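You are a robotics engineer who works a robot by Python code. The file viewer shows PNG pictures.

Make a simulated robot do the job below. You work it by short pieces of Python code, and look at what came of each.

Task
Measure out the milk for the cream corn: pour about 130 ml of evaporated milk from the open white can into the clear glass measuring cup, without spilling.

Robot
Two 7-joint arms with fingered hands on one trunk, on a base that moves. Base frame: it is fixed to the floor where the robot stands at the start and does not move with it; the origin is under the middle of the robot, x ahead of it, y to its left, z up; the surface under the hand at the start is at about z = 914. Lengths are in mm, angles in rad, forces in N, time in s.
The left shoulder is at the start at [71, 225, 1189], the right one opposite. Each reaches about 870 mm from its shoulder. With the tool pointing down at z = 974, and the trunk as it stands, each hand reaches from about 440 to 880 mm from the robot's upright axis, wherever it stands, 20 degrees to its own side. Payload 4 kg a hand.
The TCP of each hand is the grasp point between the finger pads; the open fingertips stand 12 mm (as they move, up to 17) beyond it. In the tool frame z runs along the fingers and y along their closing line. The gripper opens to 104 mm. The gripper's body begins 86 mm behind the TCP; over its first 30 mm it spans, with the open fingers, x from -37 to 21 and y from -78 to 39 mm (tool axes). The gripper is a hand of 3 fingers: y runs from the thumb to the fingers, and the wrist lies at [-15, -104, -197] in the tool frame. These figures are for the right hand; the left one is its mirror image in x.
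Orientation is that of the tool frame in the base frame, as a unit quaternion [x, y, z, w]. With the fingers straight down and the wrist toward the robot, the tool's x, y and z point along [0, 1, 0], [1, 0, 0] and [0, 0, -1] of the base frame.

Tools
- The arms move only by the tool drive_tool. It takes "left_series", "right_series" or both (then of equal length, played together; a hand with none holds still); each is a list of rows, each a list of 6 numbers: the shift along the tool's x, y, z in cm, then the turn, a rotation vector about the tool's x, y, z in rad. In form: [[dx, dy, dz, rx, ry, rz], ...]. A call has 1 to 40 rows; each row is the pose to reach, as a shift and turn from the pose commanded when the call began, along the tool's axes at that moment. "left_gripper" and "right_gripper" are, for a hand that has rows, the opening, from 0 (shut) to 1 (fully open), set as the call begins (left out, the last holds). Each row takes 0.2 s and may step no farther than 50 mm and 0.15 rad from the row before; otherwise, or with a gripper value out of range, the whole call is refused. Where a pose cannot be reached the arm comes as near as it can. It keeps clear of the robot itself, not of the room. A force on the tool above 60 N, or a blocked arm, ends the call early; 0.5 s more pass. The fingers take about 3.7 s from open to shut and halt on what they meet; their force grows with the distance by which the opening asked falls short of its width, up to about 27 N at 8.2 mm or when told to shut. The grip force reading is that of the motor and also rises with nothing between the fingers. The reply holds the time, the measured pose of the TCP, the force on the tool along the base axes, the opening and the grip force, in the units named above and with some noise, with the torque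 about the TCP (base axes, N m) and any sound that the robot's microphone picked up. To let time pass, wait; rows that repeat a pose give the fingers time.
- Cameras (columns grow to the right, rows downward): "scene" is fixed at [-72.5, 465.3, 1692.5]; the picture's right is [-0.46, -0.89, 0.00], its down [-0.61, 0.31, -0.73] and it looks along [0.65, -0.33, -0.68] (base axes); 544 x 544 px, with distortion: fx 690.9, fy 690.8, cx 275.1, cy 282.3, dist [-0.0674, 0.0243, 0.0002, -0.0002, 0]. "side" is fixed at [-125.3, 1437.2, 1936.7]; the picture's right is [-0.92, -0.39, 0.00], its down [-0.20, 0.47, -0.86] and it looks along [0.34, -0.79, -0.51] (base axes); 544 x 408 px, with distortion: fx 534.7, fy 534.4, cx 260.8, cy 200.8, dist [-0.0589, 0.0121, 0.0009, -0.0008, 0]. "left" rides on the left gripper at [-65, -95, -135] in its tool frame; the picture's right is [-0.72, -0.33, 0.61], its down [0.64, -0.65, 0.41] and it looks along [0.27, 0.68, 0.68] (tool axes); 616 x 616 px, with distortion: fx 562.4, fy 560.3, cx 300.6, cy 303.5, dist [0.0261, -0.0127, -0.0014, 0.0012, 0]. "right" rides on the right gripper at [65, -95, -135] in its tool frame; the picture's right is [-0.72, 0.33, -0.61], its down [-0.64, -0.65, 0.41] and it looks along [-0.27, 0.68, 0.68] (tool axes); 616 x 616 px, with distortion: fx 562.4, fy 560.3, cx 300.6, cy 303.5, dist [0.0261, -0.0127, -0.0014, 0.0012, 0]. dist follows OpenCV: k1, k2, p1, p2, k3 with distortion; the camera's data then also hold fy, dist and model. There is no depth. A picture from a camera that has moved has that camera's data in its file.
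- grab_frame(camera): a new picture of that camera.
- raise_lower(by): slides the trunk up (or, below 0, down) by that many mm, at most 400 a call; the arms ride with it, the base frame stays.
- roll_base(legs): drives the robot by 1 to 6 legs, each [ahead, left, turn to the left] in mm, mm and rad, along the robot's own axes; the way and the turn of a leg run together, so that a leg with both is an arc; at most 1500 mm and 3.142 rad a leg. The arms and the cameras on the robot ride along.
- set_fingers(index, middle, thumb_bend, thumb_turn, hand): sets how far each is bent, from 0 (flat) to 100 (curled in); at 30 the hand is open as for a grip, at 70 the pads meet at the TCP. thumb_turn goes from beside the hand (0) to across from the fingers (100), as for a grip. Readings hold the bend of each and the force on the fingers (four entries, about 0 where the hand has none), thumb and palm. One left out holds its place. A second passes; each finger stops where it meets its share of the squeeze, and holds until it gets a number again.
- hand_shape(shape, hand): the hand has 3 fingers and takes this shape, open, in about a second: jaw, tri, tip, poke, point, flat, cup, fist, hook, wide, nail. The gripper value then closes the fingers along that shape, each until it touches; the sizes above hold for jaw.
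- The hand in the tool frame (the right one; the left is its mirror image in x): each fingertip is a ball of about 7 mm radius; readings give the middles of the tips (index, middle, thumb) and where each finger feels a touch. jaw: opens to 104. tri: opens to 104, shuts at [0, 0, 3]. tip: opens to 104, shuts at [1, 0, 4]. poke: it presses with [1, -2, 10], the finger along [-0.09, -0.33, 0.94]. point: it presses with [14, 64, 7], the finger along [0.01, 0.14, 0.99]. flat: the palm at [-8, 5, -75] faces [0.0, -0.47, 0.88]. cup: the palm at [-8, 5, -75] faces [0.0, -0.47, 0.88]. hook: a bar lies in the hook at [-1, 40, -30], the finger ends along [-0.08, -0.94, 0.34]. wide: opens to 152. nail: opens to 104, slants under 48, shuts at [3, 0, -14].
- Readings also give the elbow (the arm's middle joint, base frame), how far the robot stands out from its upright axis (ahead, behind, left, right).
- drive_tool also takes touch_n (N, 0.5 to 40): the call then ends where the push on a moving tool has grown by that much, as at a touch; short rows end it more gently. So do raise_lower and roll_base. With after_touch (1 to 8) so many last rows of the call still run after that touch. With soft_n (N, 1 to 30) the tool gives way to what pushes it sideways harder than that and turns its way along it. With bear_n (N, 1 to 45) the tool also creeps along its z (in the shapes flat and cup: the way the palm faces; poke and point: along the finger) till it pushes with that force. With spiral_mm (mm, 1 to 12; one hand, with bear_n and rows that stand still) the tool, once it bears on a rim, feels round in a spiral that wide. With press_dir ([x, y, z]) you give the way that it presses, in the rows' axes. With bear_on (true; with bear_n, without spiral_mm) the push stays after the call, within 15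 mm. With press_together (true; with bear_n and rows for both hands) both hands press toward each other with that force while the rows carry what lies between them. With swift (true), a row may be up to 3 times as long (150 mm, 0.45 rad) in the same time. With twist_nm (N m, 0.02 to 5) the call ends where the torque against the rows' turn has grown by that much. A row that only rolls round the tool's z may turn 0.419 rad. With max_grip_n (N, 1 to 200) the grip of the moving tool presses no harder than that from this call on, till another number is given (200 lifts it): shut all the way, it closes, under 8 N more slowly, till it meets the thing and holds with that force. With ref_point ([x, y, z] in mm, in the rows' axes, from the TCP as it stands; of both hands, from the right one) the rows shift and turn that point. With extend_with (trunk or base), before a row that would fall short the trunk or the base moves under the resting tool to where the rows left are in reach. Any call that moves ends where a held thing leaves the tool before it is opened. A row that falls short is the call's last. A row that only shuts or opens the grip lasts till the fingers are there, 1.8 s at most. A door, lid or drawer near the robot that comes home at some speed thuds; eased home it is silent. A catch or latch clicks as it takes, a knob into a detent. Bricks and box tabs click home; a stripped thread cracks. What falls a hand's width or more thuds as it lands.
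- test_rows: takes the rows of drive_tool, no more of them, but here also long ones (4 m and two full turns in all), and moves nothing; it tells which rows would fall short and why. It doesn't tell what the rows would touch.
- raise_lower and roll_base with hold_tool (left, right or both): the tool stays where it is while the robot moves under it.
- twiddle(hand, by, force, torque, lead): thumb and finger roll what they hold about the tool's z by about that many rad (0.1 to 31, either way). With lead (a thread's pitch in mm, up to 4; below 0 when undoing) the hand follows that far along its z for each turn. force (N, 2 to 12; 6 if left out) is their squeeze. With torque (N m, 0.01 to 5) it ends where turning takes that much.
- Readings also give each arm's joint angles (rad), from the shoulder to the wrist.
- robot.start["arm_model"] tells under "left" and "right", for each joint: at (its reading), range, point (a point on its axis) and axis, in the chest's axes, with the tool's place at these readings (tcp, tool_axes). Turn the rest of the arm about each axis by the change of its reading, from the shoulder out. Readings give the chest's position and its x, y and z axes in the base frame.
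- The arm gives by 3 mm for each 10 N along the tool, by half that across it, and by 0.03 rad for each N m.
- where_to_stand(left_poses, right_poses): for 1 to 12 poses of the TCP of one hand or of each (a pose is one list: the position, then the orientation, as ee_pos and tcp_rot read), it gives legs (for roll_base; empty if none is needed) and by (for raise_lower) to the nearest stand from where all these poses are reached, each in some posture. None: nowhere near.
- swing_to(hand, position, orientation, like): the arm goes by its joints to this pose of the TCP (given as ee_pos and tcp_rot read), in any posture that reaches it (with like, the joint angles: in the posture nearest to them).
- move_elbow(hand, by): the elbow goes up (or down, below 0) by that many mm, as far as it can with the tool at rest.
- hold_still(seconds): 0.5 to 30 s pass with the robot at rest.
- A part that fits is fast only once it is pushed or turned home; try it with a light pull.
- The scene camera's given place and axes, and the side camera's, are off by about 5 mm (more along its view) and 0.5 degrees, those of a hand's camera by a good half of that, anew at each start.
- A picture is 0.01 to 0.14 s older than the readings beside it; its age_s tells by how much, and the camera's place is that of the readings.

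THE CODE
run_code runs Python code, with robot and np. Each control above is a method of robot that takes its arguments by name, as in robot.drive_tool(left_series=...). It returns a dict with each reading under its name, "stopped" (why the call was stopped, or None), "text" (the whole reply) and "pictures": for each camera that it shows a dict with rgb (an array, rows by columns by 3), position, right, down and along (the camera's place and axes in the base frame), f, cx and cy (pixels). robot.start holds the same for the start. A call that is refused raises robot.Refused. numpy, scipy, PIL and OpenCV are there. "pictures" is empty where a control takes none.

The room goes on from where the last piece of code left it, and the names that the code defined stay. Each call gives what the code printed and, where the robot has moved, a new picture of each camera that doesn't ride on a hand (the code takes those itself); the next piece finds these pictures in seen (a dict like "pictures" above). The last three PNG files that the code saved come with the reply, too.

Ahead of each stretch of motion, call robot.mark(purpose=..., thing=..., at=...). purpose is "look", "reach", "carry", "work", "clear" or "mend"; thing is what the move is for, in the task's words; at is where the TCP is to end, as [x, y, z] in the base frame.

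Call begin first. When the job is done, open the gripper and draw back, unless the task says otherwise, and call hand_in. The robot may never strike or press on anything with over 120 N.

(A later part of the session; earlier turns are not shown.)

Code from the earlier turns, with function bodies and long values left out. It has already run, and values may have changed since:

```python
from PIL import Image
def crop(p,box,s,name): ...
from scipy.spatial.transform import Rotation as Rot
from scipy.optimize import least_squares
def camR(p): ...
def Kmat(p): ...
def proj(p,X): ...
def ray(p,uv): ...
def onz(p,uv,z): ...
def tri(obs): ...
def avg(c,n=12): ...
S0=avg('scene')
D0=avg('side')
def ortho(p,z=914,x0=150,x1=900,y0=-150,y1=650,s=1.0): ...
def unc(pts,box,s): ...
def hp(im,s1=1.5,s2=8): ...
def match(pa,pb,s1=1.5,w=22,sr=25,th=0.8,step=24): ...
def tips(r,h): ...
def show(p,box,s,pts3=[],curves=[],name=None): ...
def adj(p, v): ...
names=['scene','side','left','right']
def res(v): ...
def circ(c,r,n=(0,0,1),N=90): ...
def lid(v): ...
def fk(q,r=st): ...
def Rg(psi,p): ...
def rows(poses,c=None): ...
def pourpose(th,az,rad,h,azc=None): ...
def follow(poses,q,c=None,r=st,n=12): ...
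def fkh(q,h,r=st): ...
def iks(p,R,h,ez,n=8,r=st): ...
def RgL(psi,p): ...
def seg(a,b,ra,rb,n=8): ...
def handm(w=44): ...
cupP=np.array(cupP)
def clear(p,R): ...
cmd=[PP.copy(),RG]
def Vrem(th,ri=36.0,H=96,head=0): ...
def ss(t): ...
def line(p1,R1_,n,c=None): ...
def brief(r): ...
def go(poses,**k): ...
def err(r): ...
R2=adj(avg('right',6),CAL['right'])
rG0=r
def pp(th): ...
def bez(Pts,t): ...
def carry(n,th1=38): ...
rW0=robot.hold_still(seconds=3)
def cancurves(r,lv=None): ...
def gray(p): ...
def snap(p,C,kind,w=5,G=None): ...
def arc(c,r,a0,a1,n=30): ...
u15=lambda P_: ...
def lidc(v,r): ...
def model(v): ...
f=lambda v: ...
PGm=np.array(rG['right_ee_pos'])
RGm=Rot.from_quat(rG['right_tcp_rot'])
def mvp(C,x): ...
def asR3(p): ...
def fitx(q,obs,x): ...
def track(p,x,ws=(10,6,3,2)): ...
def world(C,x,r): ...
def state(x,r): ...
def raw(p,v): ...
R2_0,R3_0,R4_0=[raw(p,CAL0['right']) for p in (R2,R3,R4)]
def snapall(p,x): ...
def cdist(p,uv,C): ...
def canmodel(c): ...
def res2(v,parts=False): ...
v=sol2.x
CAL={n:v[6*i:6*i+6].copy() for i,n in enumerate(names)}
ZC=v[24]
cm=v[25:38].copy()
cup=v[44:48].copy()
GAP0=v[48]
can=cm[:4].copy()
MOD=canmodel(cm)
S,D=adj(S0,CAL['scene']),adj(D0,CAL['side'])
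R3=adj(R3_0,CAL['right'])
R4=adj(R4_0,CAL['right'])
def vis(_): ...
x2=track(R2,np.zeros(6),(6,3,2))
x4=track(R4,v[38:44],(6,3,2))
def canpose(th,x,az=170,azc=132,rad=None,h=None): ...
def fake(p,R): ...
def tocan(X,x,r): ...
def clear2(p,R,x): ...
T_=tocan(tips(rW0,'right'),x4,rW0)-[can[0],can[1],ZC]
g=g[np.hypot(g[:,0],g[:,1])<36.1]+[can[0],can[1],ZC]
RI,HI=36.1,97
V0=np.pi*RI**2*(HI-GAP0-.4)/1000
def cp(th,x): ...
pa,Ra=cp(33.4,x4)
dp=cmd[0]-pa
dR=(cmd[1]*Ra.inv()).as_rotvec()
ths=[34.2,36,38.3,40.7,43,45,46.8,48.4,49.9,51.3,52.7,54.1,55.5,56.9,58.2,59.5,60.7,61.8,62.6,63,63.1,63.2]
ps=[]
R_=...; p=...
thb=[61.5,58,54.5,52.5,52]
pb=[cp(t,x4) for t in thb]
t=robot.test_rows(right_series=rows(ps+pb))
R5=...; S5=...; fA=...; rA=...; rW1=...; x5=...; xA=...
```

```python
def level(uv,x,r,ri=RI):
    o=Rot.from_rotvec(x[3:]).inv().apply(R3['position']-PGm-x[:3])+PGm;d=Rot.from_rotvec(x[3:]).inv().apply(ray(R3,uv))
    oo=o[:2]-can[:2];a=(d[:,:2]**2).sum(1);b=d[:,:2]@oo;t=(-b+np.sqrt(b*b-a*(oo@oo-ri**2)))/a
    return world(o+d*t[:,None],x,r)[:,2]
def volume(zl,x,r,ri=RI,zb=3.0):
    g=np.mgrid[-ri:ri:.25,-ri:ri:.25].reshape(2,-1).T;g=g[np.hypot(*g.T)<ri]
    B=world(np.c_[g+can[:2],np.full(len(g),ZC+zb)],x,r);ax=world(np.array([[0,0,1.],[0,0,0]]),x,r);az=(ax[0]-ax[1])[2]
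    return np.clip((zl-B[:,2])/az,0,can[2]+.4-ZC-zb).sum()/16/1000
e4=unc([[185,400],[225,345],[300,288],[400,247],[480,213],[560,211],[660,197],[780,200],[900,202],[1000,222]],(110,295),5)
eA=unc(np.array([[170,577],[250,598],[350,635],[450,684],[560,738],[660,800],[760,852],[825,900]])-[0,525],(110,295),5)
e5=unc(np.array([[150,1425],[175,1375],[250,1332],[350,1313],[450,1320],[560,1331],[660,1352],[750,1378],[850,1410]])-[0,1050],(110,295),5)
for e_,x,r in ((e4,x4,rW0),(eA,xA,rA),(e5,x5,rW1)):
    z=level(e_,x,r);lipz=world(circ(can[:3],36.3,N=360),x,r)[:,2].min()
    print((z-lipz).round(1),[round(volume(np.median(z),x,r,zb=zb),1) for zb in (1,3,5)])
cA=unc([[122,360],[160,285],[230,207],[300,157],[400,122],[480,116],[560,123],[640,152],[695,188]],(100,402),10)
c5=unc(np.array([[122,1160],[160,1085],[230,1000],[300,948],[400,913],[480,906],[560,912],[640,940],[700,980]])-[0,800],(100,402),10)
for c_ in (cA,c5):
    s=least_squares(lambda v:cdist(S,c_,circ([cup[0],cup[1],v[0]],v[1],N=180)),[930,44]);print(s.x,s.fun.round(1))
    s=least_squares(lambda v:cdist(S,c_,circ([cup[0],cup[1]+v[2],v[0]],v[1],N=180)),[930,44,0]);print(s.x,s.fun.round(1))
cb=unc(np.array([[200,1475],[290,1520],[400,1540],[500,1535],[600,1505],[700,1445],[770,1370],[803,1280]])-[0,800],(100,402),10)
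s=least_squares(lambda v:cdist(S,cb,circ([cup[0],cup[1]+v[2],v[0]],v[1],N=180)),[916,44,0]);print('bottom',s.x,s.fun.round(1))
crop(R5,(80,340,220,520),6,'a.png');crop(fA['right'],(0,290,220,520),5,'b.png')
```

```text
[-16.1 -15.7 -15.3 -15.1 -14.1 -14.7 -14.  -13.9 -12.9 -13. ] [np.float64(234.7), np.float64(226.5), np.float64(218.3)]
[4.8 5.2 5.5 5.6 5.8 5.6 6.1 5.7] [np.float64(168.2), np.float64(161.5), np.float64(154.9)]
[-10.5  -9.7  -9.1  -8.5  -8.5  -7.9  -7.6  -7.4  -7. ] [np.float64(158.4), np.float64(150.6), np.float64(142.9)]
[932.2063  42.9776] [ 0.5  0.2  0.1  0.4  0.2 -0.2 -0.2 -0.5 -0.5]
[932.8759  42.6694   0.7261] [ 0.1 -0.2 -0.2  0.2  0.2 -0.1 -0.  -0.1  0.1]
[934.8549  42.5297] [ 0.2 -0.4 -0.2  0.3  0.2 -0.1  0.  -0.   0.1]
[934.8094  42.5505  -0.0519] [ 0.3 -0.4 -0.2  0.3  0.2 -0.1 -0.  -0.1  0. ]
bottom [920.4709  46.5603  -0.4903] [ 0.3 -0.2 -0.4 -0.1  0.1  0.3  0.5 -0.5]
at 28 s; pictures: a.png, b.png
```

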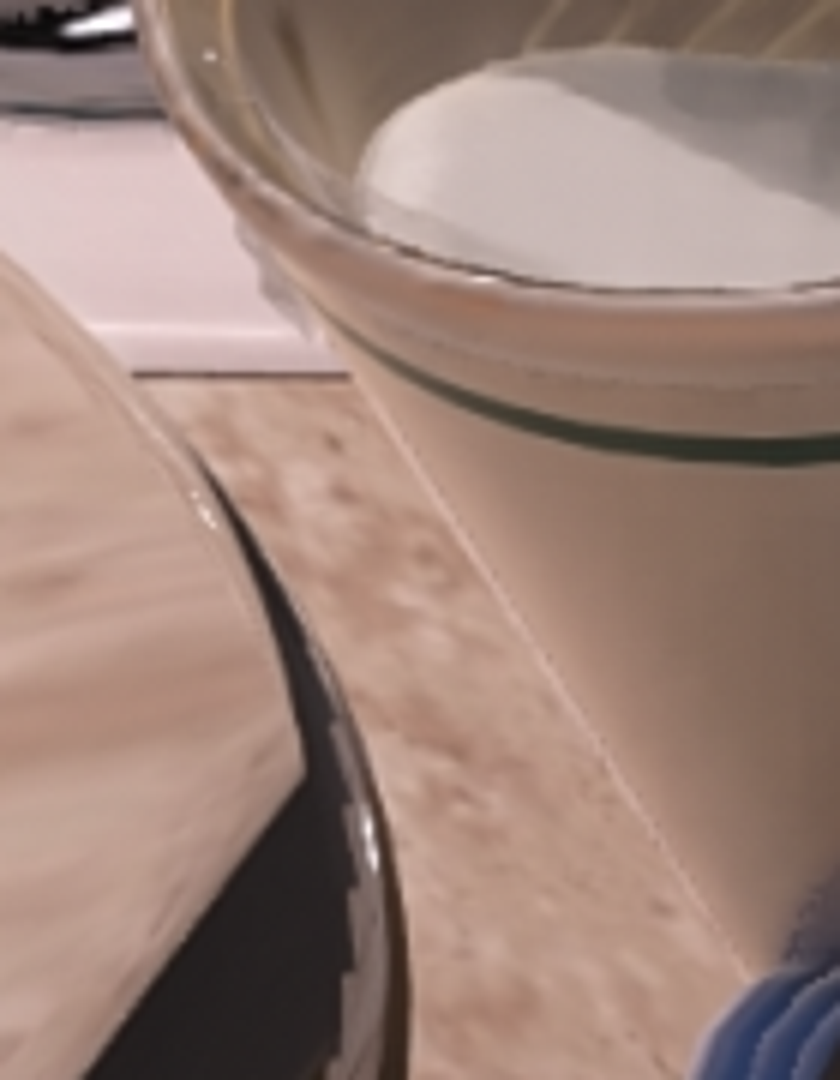

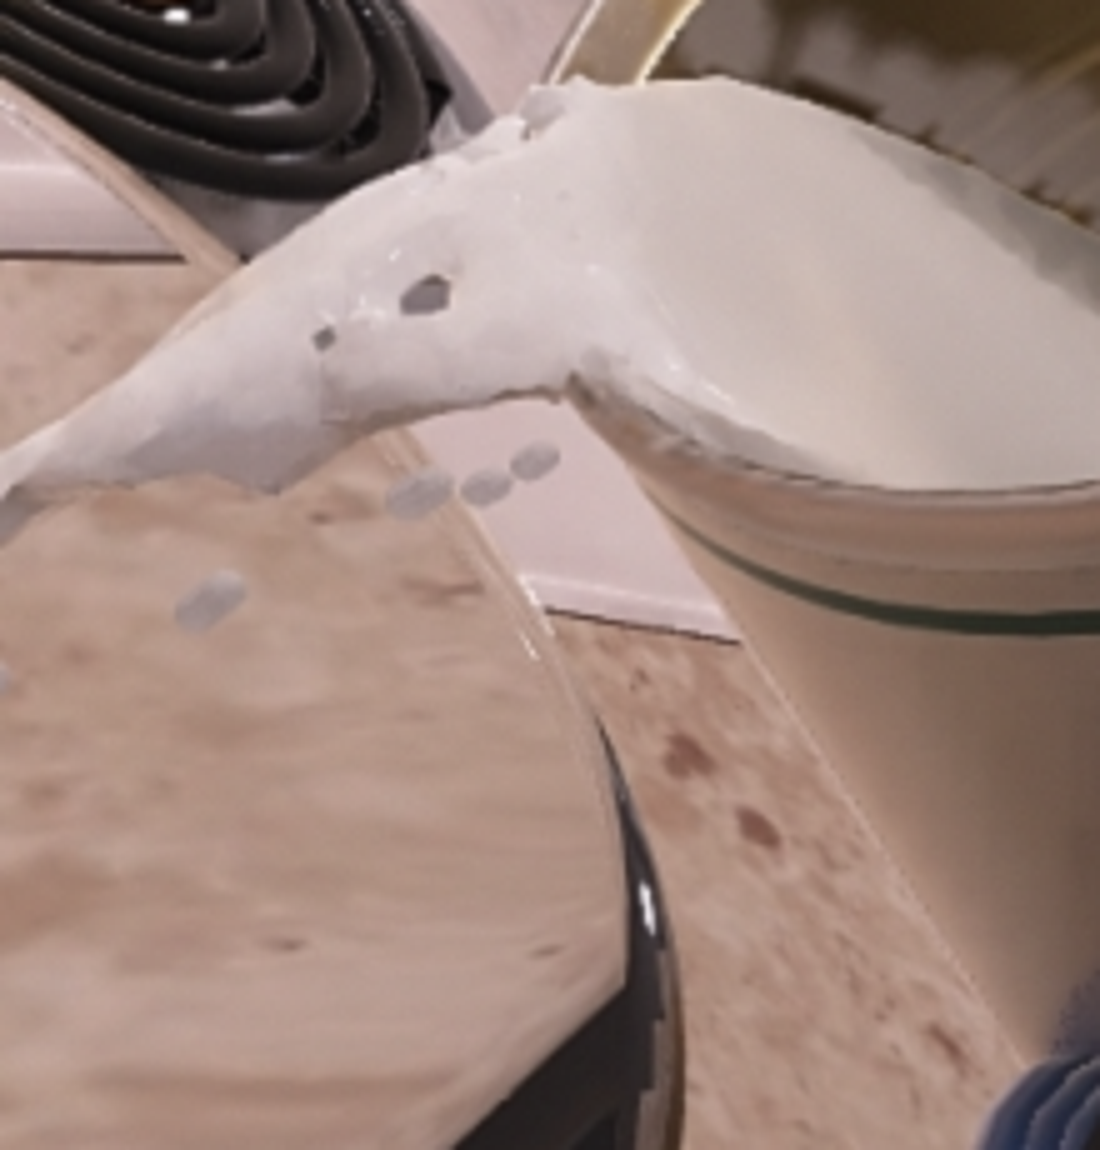

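```python
from scipy.optimize import brentq
from scipy.interpolate import RegularGridInterpolator
TH=np.arange(30,80,.25);HD=np.arange(0,16,.25)
def Vtab(th,hd,ri=RI,H=96.8):
    x=np.linspace(-ri,ri,401);t=np.radians(th)
    d=np.clip(H+hd/np.cos(t)-(ri-x)*np.tan(t),0,H);return (d*2*np.sqrt(ri**2-x**2)).sum()*(x[1]-x[0])/1000
VT=np.array([[Vtab(a,b) for b in HD] for a in TH])
def sim(th0,up,back,V,k,n,h0=0,gap=.1):
    ts=np.r_[0,.2*np.arange(1,len(up)+1)];tA=ts[-1]+gap;ts=np.r_[ts,tA,tA+.2*np.arange(1,len(back)+1)];th=np.r_[th0,up,up[-1],back]
    Vs=V;VA=None;qm=0
    for t in np.arange(0,ts[-1]+.5,.01):
        a=np.interp(t-.2,ts,th);i=int((a-30)/.25);w=(a-30)/.25-i;row=VT[i]*(1-w)+VT[i+1]*w
        h=np.interp(V,row,HD);q=k*max(h-h0,0)**n;V-=q*.01;qm=max(q,qm)
        if VA is None and t>tA-.14: VA=V;hA=h
    return Vs-VA,hA,Vs-V,V,qm
def prof(tm): return [53.2,55.6,58.4,61,63.2,65,66.5]+list(np.linspace(66.5,tm-.4,4)[1:])+[tm,tm+.1,tm+.2,tm+.25],[tm-1.5,tm-5,tm-10,tm-15,tm-19,tm-21]
for n,h0 in ((2,0),(1.5,0),(1.5,1.5),(2,1),(2.5,0)):
    k=brentq(lambda k:sim(33.4,ths,thb,228,k,n,h0)[3]-151,.02,20)
    tm=brentq(lambda tm:sim(52,*prof(tm),151,k,n,h0)[2]-53.5,67,76)
    print(n,h0,round(k,3),np.round(sim(33.4,ths,thb,228,k,n,h0),1),'->',round(tm,2),np.round(sim(52,*prof(tm),151,k,n,h0),1))
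for ri in (35,35.5,36.1,36.5):
    print(ri,[(level(e_,x,r,ri).std().round(2),volume(np.median(level(e_,x,r,ri)),x,r,ri).round(1)) for e_,x,r in ((e4,x4,rW0),(eA,xA,rA),(e5,x5,rW1))])
```

```text
2 0 1.026 [ 68.2   4.9  77.  151.   42.3] -> 70.33 [47.2  4.2 53.5 97.5 36.6]
1.5 0 2.324 [ 66.5   5.2  77.  151.   39.7] -> 70.15 [46.2  4.2 53.5 97.5 33.8]
1.5 1.5 4.051 [ 69.    4.8  77.  151.   43. ] -> 70.4 [48.   4.2 53.5 97.5 37.7]
2 1 1.641 [ 69.7   4.7  77.  151.   44.3] -> 70.45 [48.3  4.2 53.5 97.5 38.9]
2.5 0 0.46 [ 69.4   4.8  77.  151.   44.3] -> 70.43 [48.1  4.2 53.5 97.5 38.7]
35 [(np.float64(0.81), np.float64(215.6)), (np.float64(0.33), np.float64(153.4)), (np.float64(0.78), np.float64(145.1))]
35.5 [(np.float64(0.91), np.float64(220.5)), (np.float64(0.35), np.float64(157.0)), (np.float64(0.92), np.float64(147.5))]
36.1 [(np.float64(1.03), np.float64(226.5)), (np.float64(0.38), np.float64(161.5)), (np.float64(1.08), np.float64(150.6))]
36.5 [(np.float64(1.11), np.float64(230.4)), (np.float64(0.4), np.float64(164.4)), (np.float64(1.18), np.float64(152.6))]
at 28 s; pictures: none, as the robot has not moved
```

```python
tm=70.4;up,_=prof(tm);back=[tm-1.5,tm-5,tm-8.5,tm-10.5,tm-11]
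ps=[cp(t,x4) for t in up];pb=[cp(t,x4) for t in back]
t=robot.test_rows(right_series=rows(ps+pb));print(t['text'],clear2(*ps[-1],x5))
if 'every row is in reach' in t['text']:
    robot.mark(purpose='work',thing='top up the glass measuring cup to 130 ml of evaporated milk',at=[float(a) for a in ps[-1][0]])
    rA2=go(ps)
    fA2={c:robot.grab_frame(camera=c)['pictures'][c] for c in ('right','scene','side')}
    rB2=go(pb)
    rW2=robot.hold_still(seconds=3)
    print(rA2['t'],rB2['t']);brief(rW2);err(rW2)
    R6=adj(avg('right',4),CAL['right']);S6=adj(avg('scene',8),CAL['scene']);D6=adj(avg('side',8),CAL['side'])
    xA2=track(fA2['right'],x4);state(xA2,rA2);x6=track(R6,xA2);state(x6,rW2)
    Image.fromarray(np.vstack([show(p,(110,295,350,400),5) for p in (fA2['right'],R6)])).save('a.png')
    Image.fromarray(np.vstack([show(p,(100,402,190,482),10) for p in (fA2['scene'],S6)])).save('b.png')
    Image.fromarray(np.hstack([fA2['right']['rgb'],R6['rgb']])).save('c.png')
```

```text
every row is in reach
right fingertips at the last pose, as now bent (base frame): [[563.0, 397.0, 1068.0], [578.0, 389.0, 1068.0], [531.0, 345.0, 1022.0]] [14.4, 11.2, 34.5]
31.0 32.4
t: 35.4
right_ee_pos: [550.1, 367.2, 1047.3]
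right_tcp_rot: [0.291, 0.902, 0.313, 0.061]
right_contact_force: [0.3, 0.3, -1.7]
right_mean force: [0.02, 0.07, -1.44]
right_wrist_torque: [0.02, 0.0, -0.02]
right_gripper_width: 59.4
right_gripper_force: 21.6
right_shape: jaw
right_bend: [46.0, 45.0, 49.0, 99.0]
right_finger forces: [13.7, 8.5, 0.0, 0.0, 23.5, 0.0]
right_fingertips: [[6.3, 38.4, 3.7], [-11.3, 40.5, 3.8], [-0.5, -38.1, 3.3]]
right_touch: [[5.2, 35.0, 0.5], [-10.9, 35.9, 3.9], [-0.7, -33.7, 2.5]]
right_joint angles: [1.653, 0.113, -1.492, 1.312, 0.257, -0.499, 1.599]
right_elbow: [397.9, -125.9, 1210.7]
chest position: [1.4, 3.6, 1189.0]
pose err [ 1.5265 -0.7348 -0.6658] [ 0.047   0.2211 -0.0072]
in-hand shift [-0.7 -0.6 -0.3] turn [-1.63  6.02  1.17] err 0.25 124
tilt 70.37 az 168.5 lip-cup [26.5 -3.7 24.3]
in-hand shift [-0.8 -0.6 -0.5] turn [-1.61  6.16  1.22] err 0.21 125
tilt 59.1 az 168.5 lip-cup [27.2 -5.3 31.5]
at 35 s; pictures: scene, side, a.png, b.png, c.png
```

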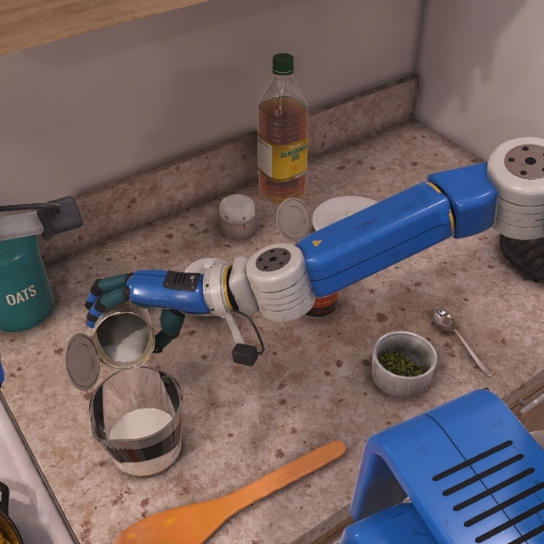

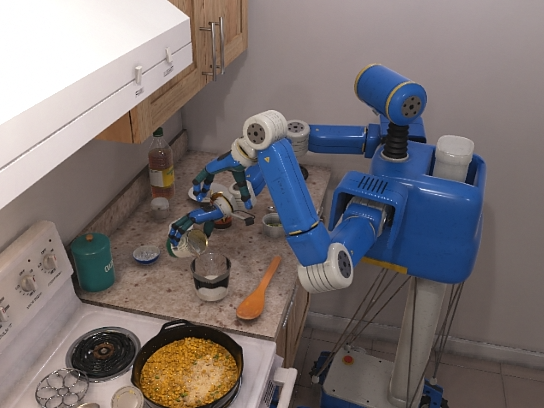

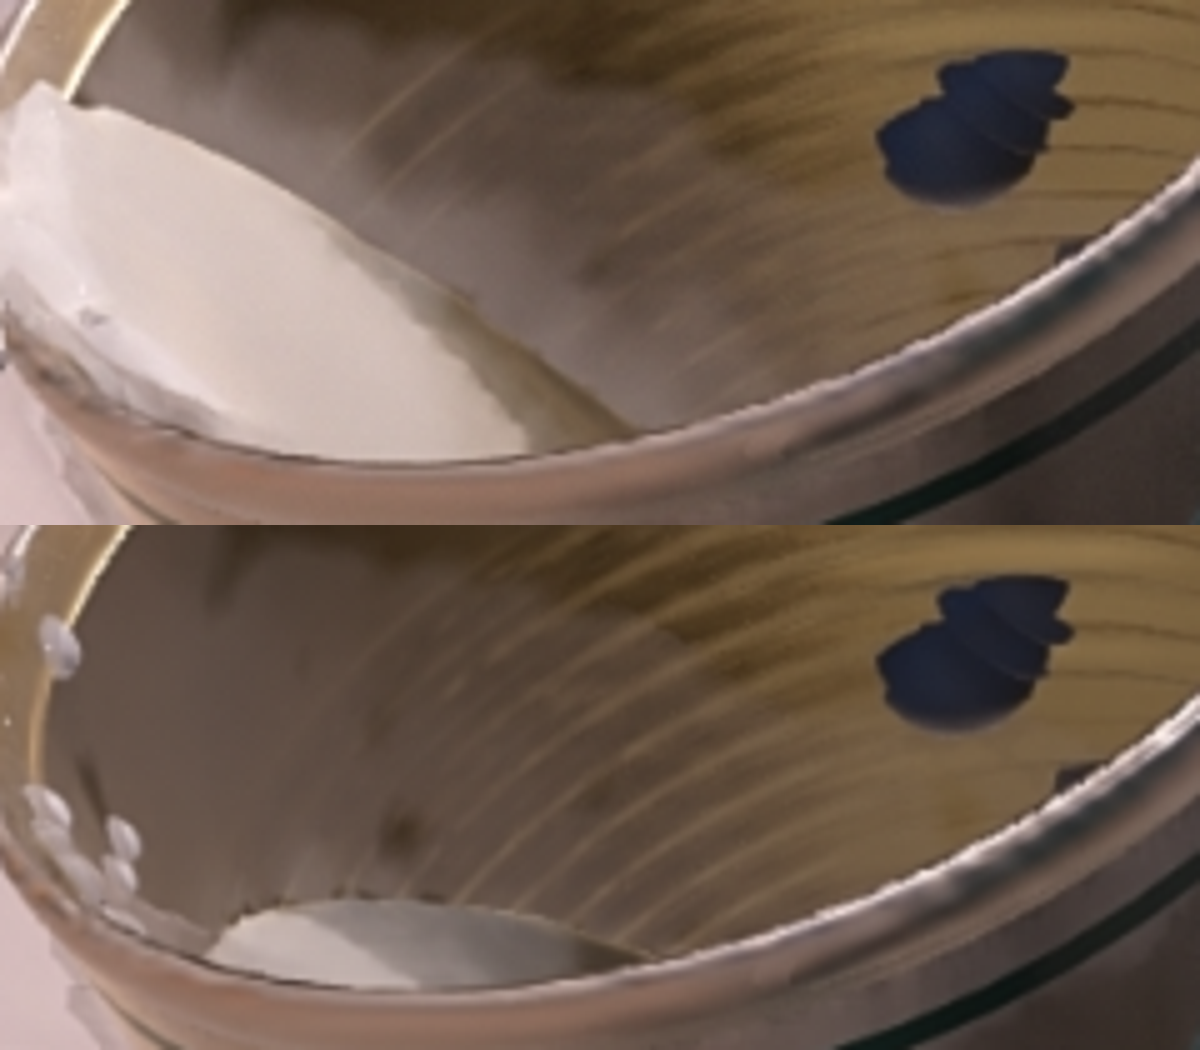

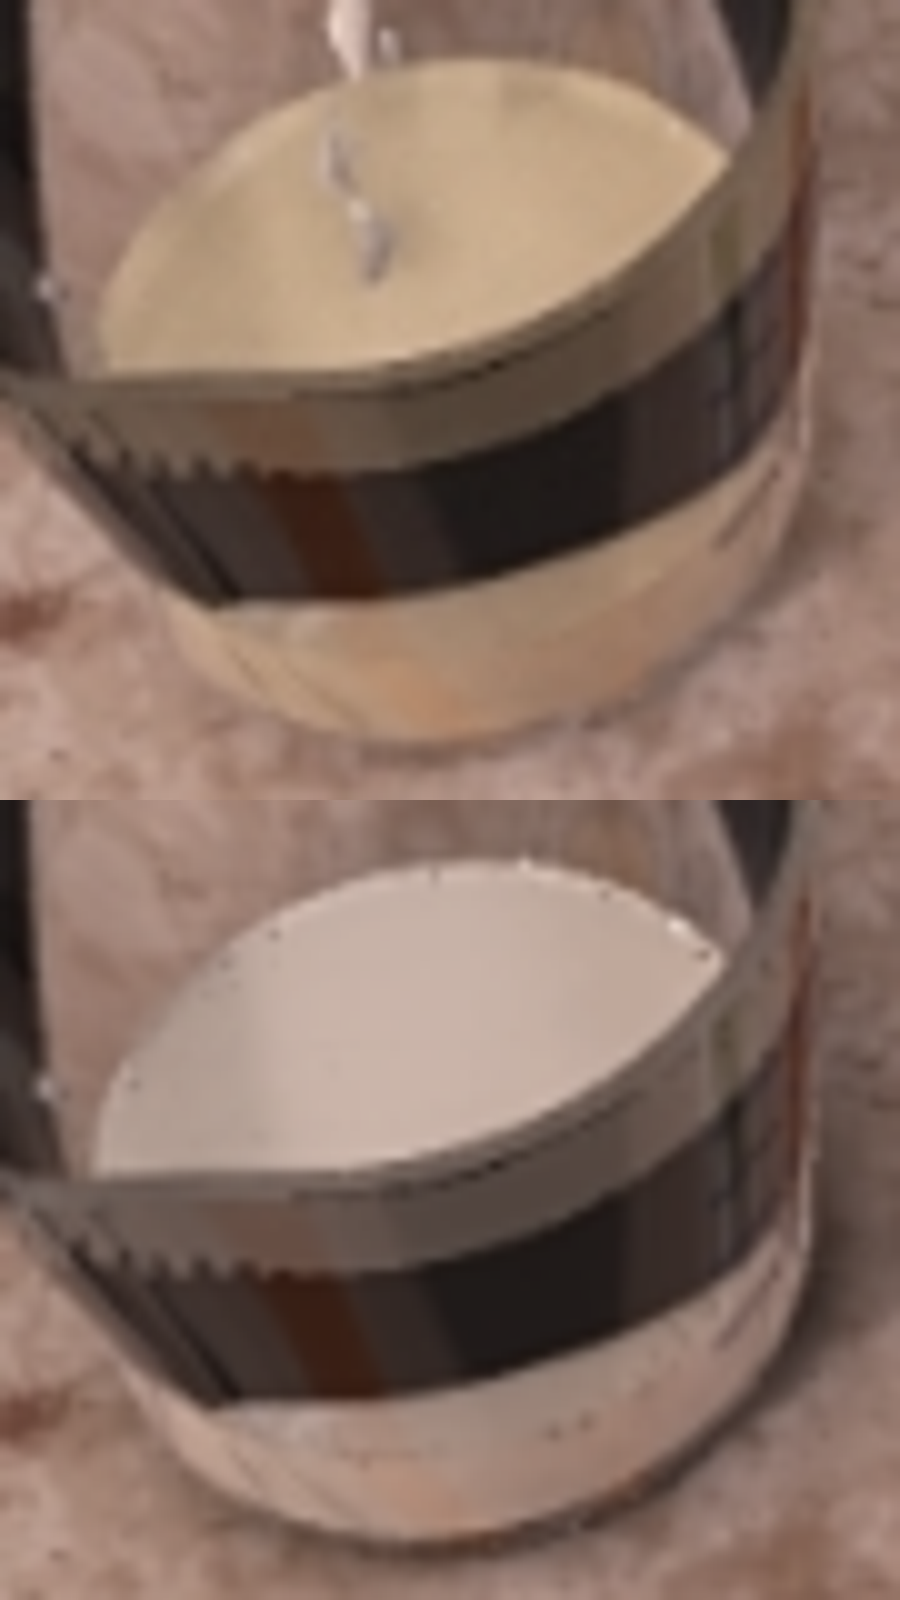

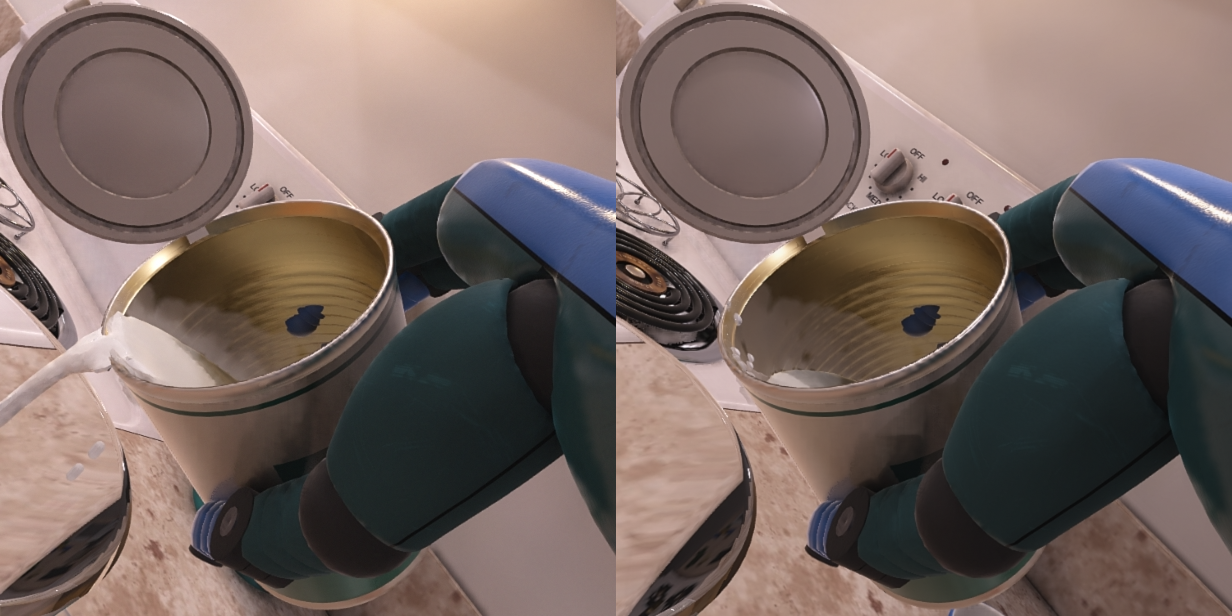

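```python
eA2=unc([[120,111],[200,145],[300,198],[400,263],[500,330],[600,402]],(110,295),5)
e6=unc(np.array([[208,955],[245,920],[310,903],[380,899],[460,906],[540,920],[620,945],[655,957]])-[0,525],(110,295),5)
for ri in (35.5,36.1,36.5):
    print(ri,[volume(np.median(level(e_,x,r,ri)),x,r,ri).round(1) for e_,x,r in ((e4,x4,rW0),(e5,x5,rW1),(eA2,xA2,rA2),(e6,x6,rW2))],'upright',np.pi*ri**2*(can[2]-GAP0-ZC-3)/1000)
for e_,x,r in ((eA2,xA2,rA2),(e6,x6,rW2)):
    z=level(e_,x,r);lipz=world(circ(can[:3],36.3,N=360),x,r)[:,2].min()
    print((z-lipz).round(1),[round(volume(np.median(z),x,r,zb=zb),1) for zb in (1,3,5)])
c6=unc(np.array([[92,1160],[115,1085],[165,1005],[230,940],[310,893],[400,866],[480,858],[560,866],[640,897],[715,950]])-[0,800],(100,402),10)
s=least_squares(lambda v:cdist(S,c6,circ([cup[0],cup[1],v[0]],v[1],N=180)),[930,44]);print(s.x,s.fun.round(1));l6=s.x
show(S6,(80,355,200,485),8,[],[circ([cup[0],cup[1],l6[0]],l6[1]),circ([cup[0],cup[1],921],40.5)],'a.png')
Image.fromarray(np.hstack([show(p,(180,245,245,310),9) for p in (D0,D6)])).save('b.png')
```

```text
35.5 [np.float64(220.5), np.float64(147.5), np.float64(96.5), np.float64(91.9)] upright 224.33956931723893
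36.1 [np.float64(226.5), np.float64(150.6), np.float64(100.0), np.float64(94.0)] upright 231.9869630072755
36.5 [np.float64(230.4), np.float64(152.6), np.float64(102.3), np.float64(95.4)] upright 237.15643025026117
[3.3 3.6 3.8 3.8 3.8 3.7] [np.float64(104.5), np.float64(100.0), np.float64(95.7)]
[-11.1 -10.5 -10.1  -9.7  -9.3  -8.9  -8.9  -8.8] [np.float64(99.7), np.float64(94.0), np.float64(88.6)]
[942.856   44.2799] [ 0.3 -0.1 -0.2  0.1  0.2  0.1  0.1  0.1 -0.3 -0.1]
at 35 s; pictures: a.png, b.png
```

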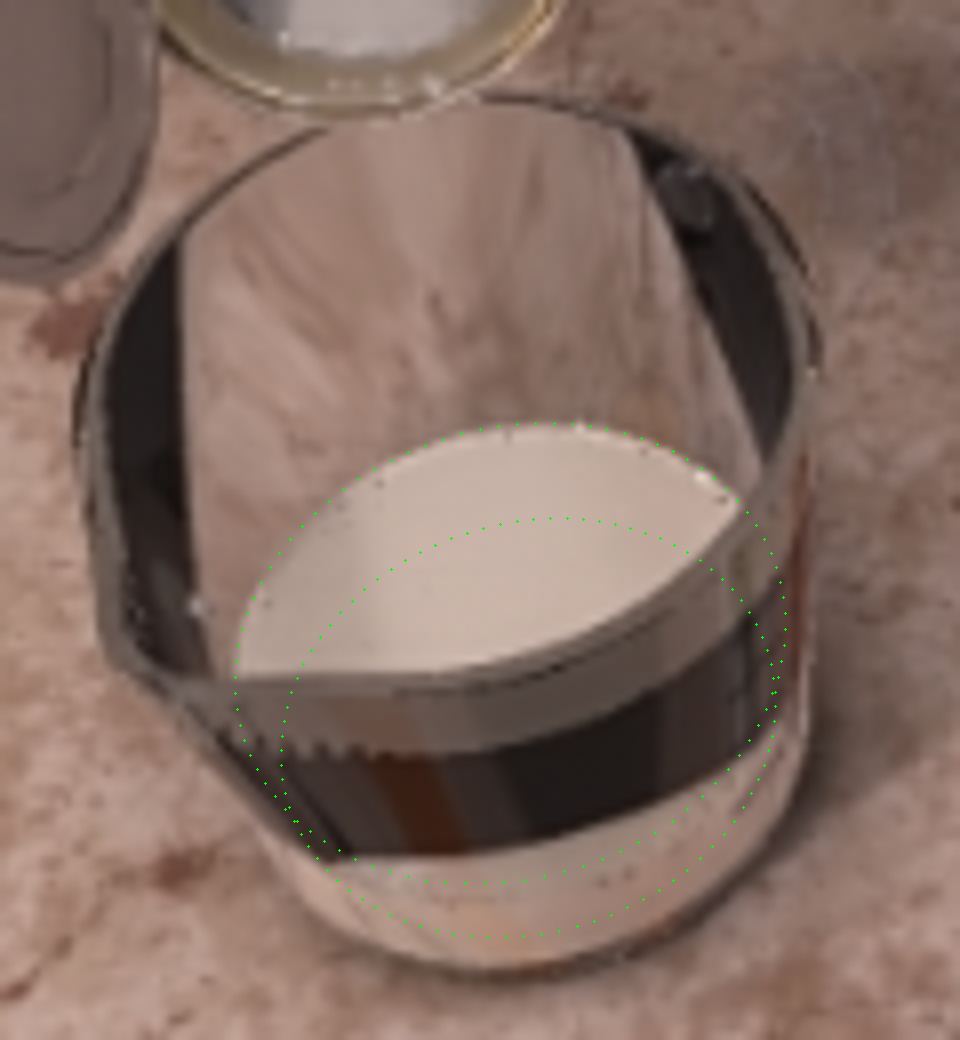

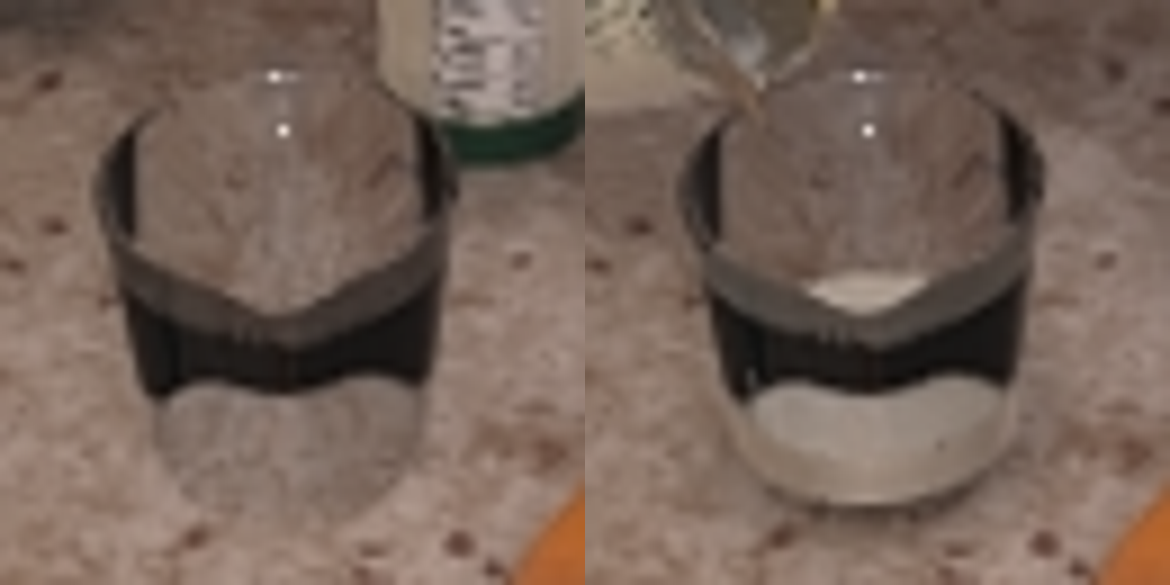

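```python
def standpose(x,dz=0):
    Qh=Rot.from_rotvec(x[3:]).inv();b=np.array([can[0],can[1],ZC])
    return b+[0,0,dz]-Qh.apply(mvp(b,x)-PGm),Qh*RGm
pe,Re=standpose(x6,7);p0,R0c=cmd
uc=np.array([np.cos(np.radians(129)),np.sin(np.radians(129)),0]);ps=[];n=26
def Rof(yaw,th): return Rot.from_euler('z',yaw,degrees=True)*Rot.from_rotvec(np.cross([0,0,1],uc)*np.radians(th))*Re
dR=(R0c*Rof(40,59.4).inv()).as_rotvec();print(np.degrees(dR))
for t in np.linspace(0,1,n+1)[1:]:
    p=bez([p0,p0+[40,-10,45],[555,200,1105],pe+[0,0,85],pe],ss(t))
    yaw=40*(1-ss(np.clip((t-.12)/.75,0,1)));w=1-ss(np.clip(t/.6,0,1))
    ps.append((p,Rot.from_rotvec(dR*w)*Rof(yaw,59.4*w)))
for p,R_ in ps[::2]: print(p.round(),clear2(p,R_,x6))
print(robot.test_rows(right_series=rows(ps+[standpose(x6,-3)]))['text'])
```

```text
[-0.0002  0.0721 -0.5021]
[ 549.  368. 1049.] [12.0, 11.4, 46.6]
[ 554.  365. 1054.] [18.0, 19.3, 57.7]
[ 560.  357. 1063.] [29.8, 31.4, 75.5]
[ 564.  339. 1073.] [41.4, 42.6, 95.3]
[ 562.  313. 1080.] [51.9, 39.6, 112.9]
[ 553.  282. 1082.] [65.5, 33.3, 125.5]
[ 538.  253. 1077.] [76.4, 36.0, 125.6]
[ 520.  230. 1065.] [84.1, 37.9, 120.0]
[ 503.  216. 1046.] [86.2, 42.5, 106.7]
[ 489.  210. 1023.] [79.1, 48.0, 91.1]
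[ 480.  209. 1000.] [73.6, 51.6, 75.5]
[477. 208. 982.] [71.2, 52.7, 63.4]
[477. 208. 971.] [70.3, 52.9, 56.9]
every row is in reach
right fingertips at the last pose, as now bent (base frame): [[515.0, 212.0, 963.0], [516.0, 202.0, 949.0], [438.0, 214.0, 958.0]]
at 35 s; pictures: scene, side
```

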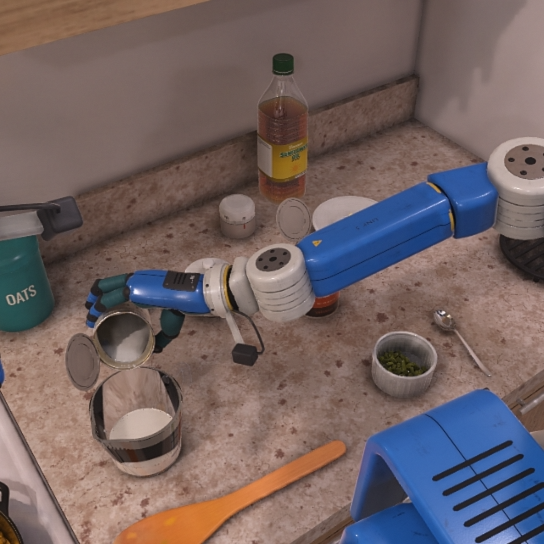

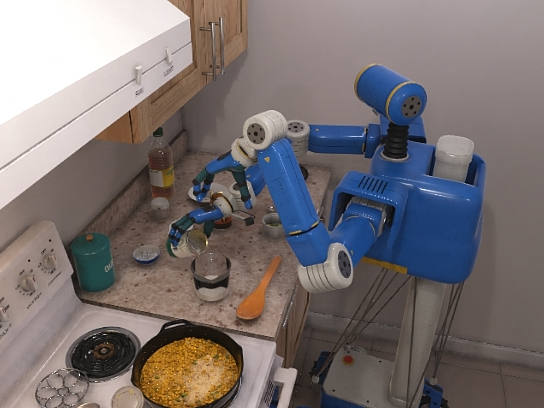

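```python
robot.mark(purpose='carry',thing='open white can back to its place on the counter',at=[float(a) for a in standpose(x6)[0]])
r=go(ps);err(r)
f7=robot.grab_frame(camera='right')['pictures']['right'];x7=track(f7,x6,(6,3,2));th=state(x7,r)
zb=world(MOD['bot'],x7,r)[:,2];print('bottom above counter',zb.min()-ZC,zb.max()-ZC)
if r['stopped'] is None and th<3:
    p1,R1c=standpose(x7,-3);p0,R0c=cmd;rv=(R0c.inv()*R1c).as_rotvec()
    r=go([(p0+(p1-p0)*t,R0c*Rot.from_rotvec(rv*min(1,2*t))) for t in (.22,.42,.58,.7,.8,.9,1)],touch_n=2.5);brief(r)
    f8=robot.grab_frame(camera='right')['pictures']['right'];x8=track(f8,x7,(6,3,2));state(x8,r)
    zb=world(MOD['bot'],x8,r)[:,2];print('bottom above counter',zb.min()-ZC,zb.max()-ZC);Image.fromarray(f8['rgb']).save('a.png')
```

```text
pose err [-0.6165 -0.8993 -0.4397] [-0.1145  0.0393  0.2359]
in-hand shift [-0.9 -0.5 -0.9] turn [-1.89  6.5   1.16] err 0.24 131
tilt 0.28 az -132.9 lip-cup [ -11.6 -206.     5.5]
bottom above counter 6.909272626230404 7.268070362661888
STOPPED stopped in row 7 (right hand): the force on the tool changed by as much as was asked; the commanded pose now lies on the row's line, as far along as the tool got
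t: 42.7
right_ee_pos: [476.9, 209.4, 964.1]
right_tcp_rot: [0.653, 0.6, 0.342, -0.312]
right_contact_force: [0.5, -0.1, -1.0]
right_wrist_torque: [0.0, -0.03, 0.02]
right_gripper_width: 59.2
right_gripper_force: 22.1
right_shape: jaw
right_bend: [46.0, 45.0, 50.0, 99.0]
right_finger forces: [13.7, 8.9, 0.0, 0.0, 23.5, 0.0]
right_fingertips: [[6.3, 38.4, 3.7], [-11.3, 40.5, 3.8], [-0.5, -38.1, 3.3]]
right_touch: [[4.7, 34.4, 0.1], [-11.6, 36.1, 3.9], [0.1, -34.5, 2.5]]
right_joint angles: [1.175, 0.447, -1.403, 1.983, 0.133, -1.058, 2.517]
right_elbow: [387.7, -276.5, 1090.6]
right joints allow a turn about the tool's z of: [1.92, -1.222]
chest position: [3.4, 2.8, 1187.9]
stopped in row 7 (right hand): the force on the tool changed by as much as was asked; the commanded pose now lies on the row's line, as far along as the tool got
in-hand shift [-0.7 -0.5 -0.8] turn [-1.87  6.98  1.2 ] err 0.22 134
tilt 0.31 az -75.1 lip-cup [  23.5 -212.3    0.5]
bottom above counter 1.8760956506968114 2.278343957002221
at 43 s; pictures: scene, side, a.png
```

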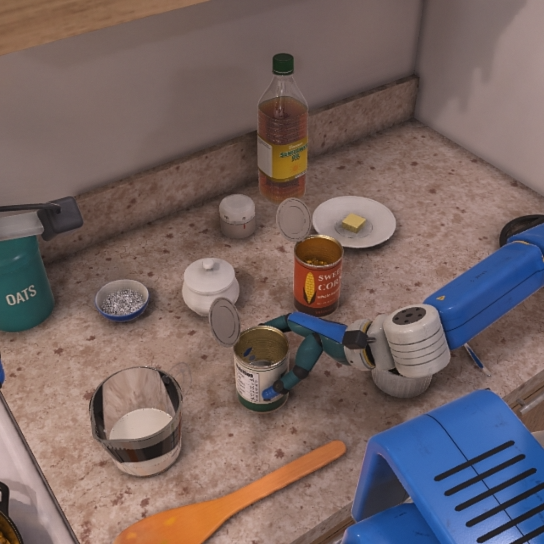

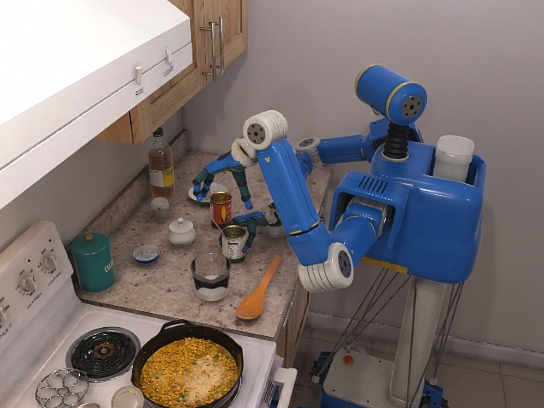

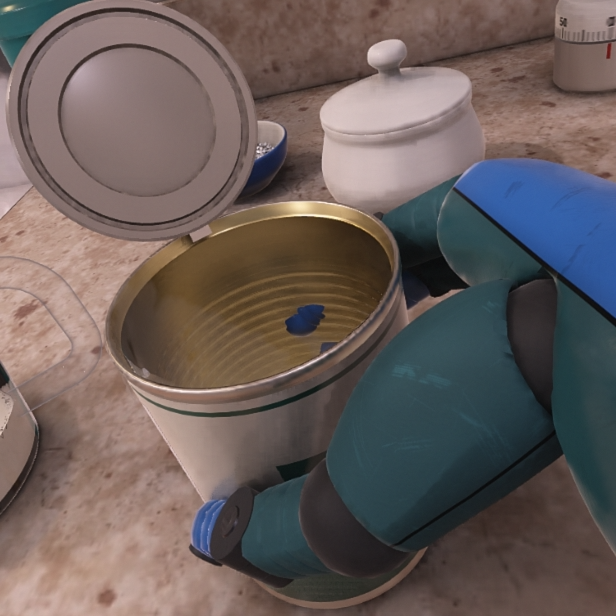

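```python
p0,R0c=cmd
r=go([(p0-[0,0,1.2],R0c),(p0-[0,0,2.0],R0c),(p0-[0,0,2.0],R0c)]);print(r['right_ee_pos'],r['right_contact_force'],r.get('right_mean force'))
zb=world(MOD['bot'],x8,r)[:,2];print(zb.mean()-ZC)
PE=cmd[0]+cmd[1].apply([0,0,-95])+[-10,0,95]
if r['right_contact_force'][2]>-.4 or zb.mean()-ZC<.6:
    robot.mark(purpose='clear',thing='open white can',at=[float(a) for a in PE])
    r=go([tuple(cmd)],right_gripper=1.0);brief(r)
Image.fromarray(robot.grab_frame(camera='right')['pictures']['right']['rgb']).save('a.png')
```

```text
[477.0, 208.9, 963.7] [0.2, 0.5, 1.7] None
1.6764799870949219
t: 46.5
right_ee_pos: [476.8, 208.7, 960.4]
right_tcp_rot: [0.653, 0.6, 0.342, -0.312]
right_contact_force: [-0.1, -0.4, 0.3]
right_mean force: [-0.05, -0.05, -0.02]
right_wrist_torque: [0.01, -0.03, -0.03]
right_gripper_width: 96.3
right_gripper_force: 0.0
right_shape: jaw
right_bend: [32.0, 30.0, 35.0, 98.0]
right_finger forces: [0.0, 0.0, 0.0, 0.0, 0.1, 0.1]
right_fingertips: [[6.4, 54.2, 3.8], [-11.8, 58.6, 3.6], [-0.2, -59.3, 1.2]]
right_joint angles: [1.173, 0.447, -1.401, 1.979, 0.133, -1.054, 2.513]
right_elbow: [387.9, -275.6, 1090.5]
right joints allow a turn about the tool's z of: [1.92, -1.222]
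chest position: [3.5, 2.8, 1187.9]
at 47 s; pictures: scene, side, a.png
```

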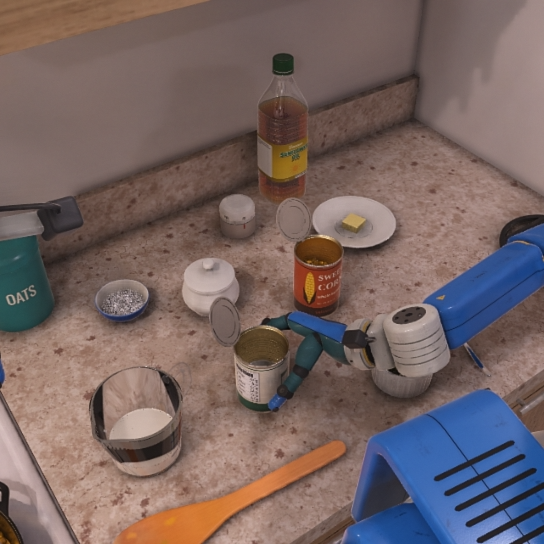

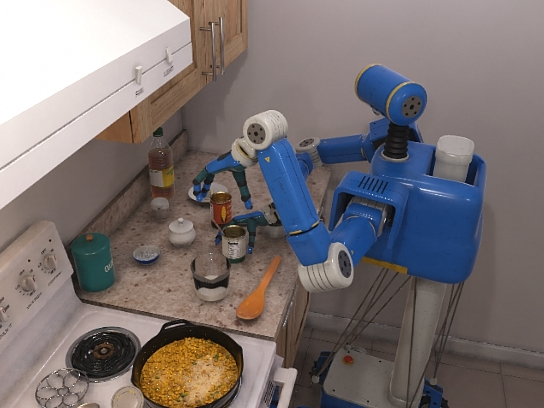

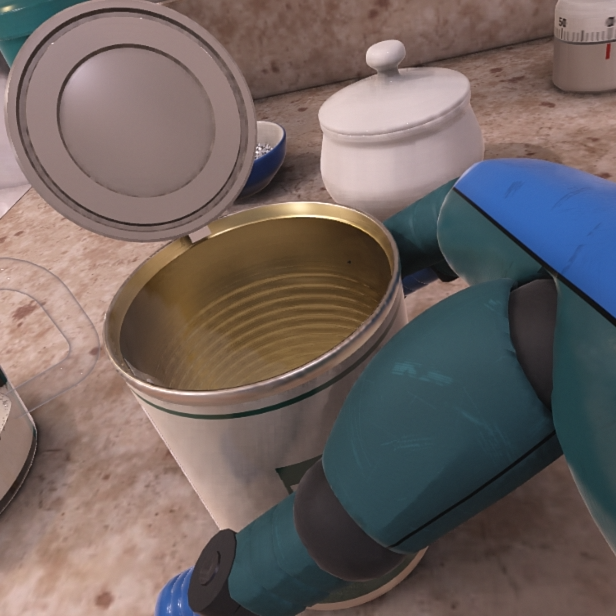

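```python
p0,R0c=cmd
ps=[(bez([p0,p0+R0c.apply([0,0,-85])+[0,0,10],PE],ss(t)),R0c) for t in np.linspace(0,1,11)[1:]]
H=handm(59)
print([[float((np.linalg.norm((R_.apply(H[:,:3])+p)[:,None]-C[None],axis=2)-H[:,3:]).min().round()) for C in (MOD['rim'],MOD['lo'],circ([598,48,1023],38))] for p,R_ in ps])
t=robot.test_rows(right_series=rows(ps));print(t['text'])
if 'every row is in reach' in t['text']:
    r=go(ps);brief(r)
S9=adj(avg('scene',12),CAL['scene']);D9=adj(avg('side',6),CAL['side'])
Image.fromarray(np.vstack([show(p,(50,300,330,490),4) for p in (S,S9)])).save('a.png')
Image.fromarray(np.hstack([show(S9,(225,315,300,385),9),show(S9,(225,315,300,385),9,[],[circ(can[:3],can[3]),circ(can[:3]-[0,0,GAP0+130/4.094],RI)])])).save('b.png')
a=S['rgb'].astype(float);b=S9['rgb'].astype(float);b*=np.median(a/(b+1e-3),axis=(0,1))
Image.fromarray(np.clip(abs(a-b)*5,0,255).astype('u1')).resize((1088,1088)).save('c.png')
```

```text
[[11.0, 40.0, 79.0], [20.0, 40.0, 72.0], [22.0, 36.0, 60.0], [19.0, 38.0, 49.0], [30.0, 47.0, 46.0], [46.0, 61.0, 49.0], [62.0, 76.0, 60.0], [78.0, 89.0, 74.0], [89.0, 98.0, 86.0], [94.0, 101.0, 90.0]]
every row is in reach
right fingertips at the last pose, as now bent (base frame): [[518.0, 131.0, 1113.0], [518.0, 122.0, 1098.0], [401.0, 136.0, 1108.0]]
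t: 51.0
right_ee_pos: [460.4, 129.2, 1109.6]
right_tcp_rot: [0.653, 0.6, 0.341, -0.312]
right_contact_force: [-0.1, -0.5, -0.7]
right_wrist_torque: [0.02, 0.0, 0.02]
right_gripper_width: 95.6
right_gripper_force: 0.0
right_shape: jaw
right_bend: [30.0, 30.0, 35.0, 97.0]
right_finger forces: [0.0, 0.1, 0.0, 0.0, 0.0, 0.1]
right_fingertips: [[6.7, 58.3, 2.1], [-11.8, 58.6, 3.6], [-0.2, -59.3, 1.2]]
right_joint angles: [1.384, 0.78, -1.187, 2.318, 0.55, -1.143, 2.459]
right_elbow: [382.9, -353.3, 1200.2]
right joints allow a turn about the tool's z of: [1.222, -6.283]
chest position: [3.4, 2.4, 1187.7]
at 51 s; pictures: scene, side, a.png, b.png, c.png
```

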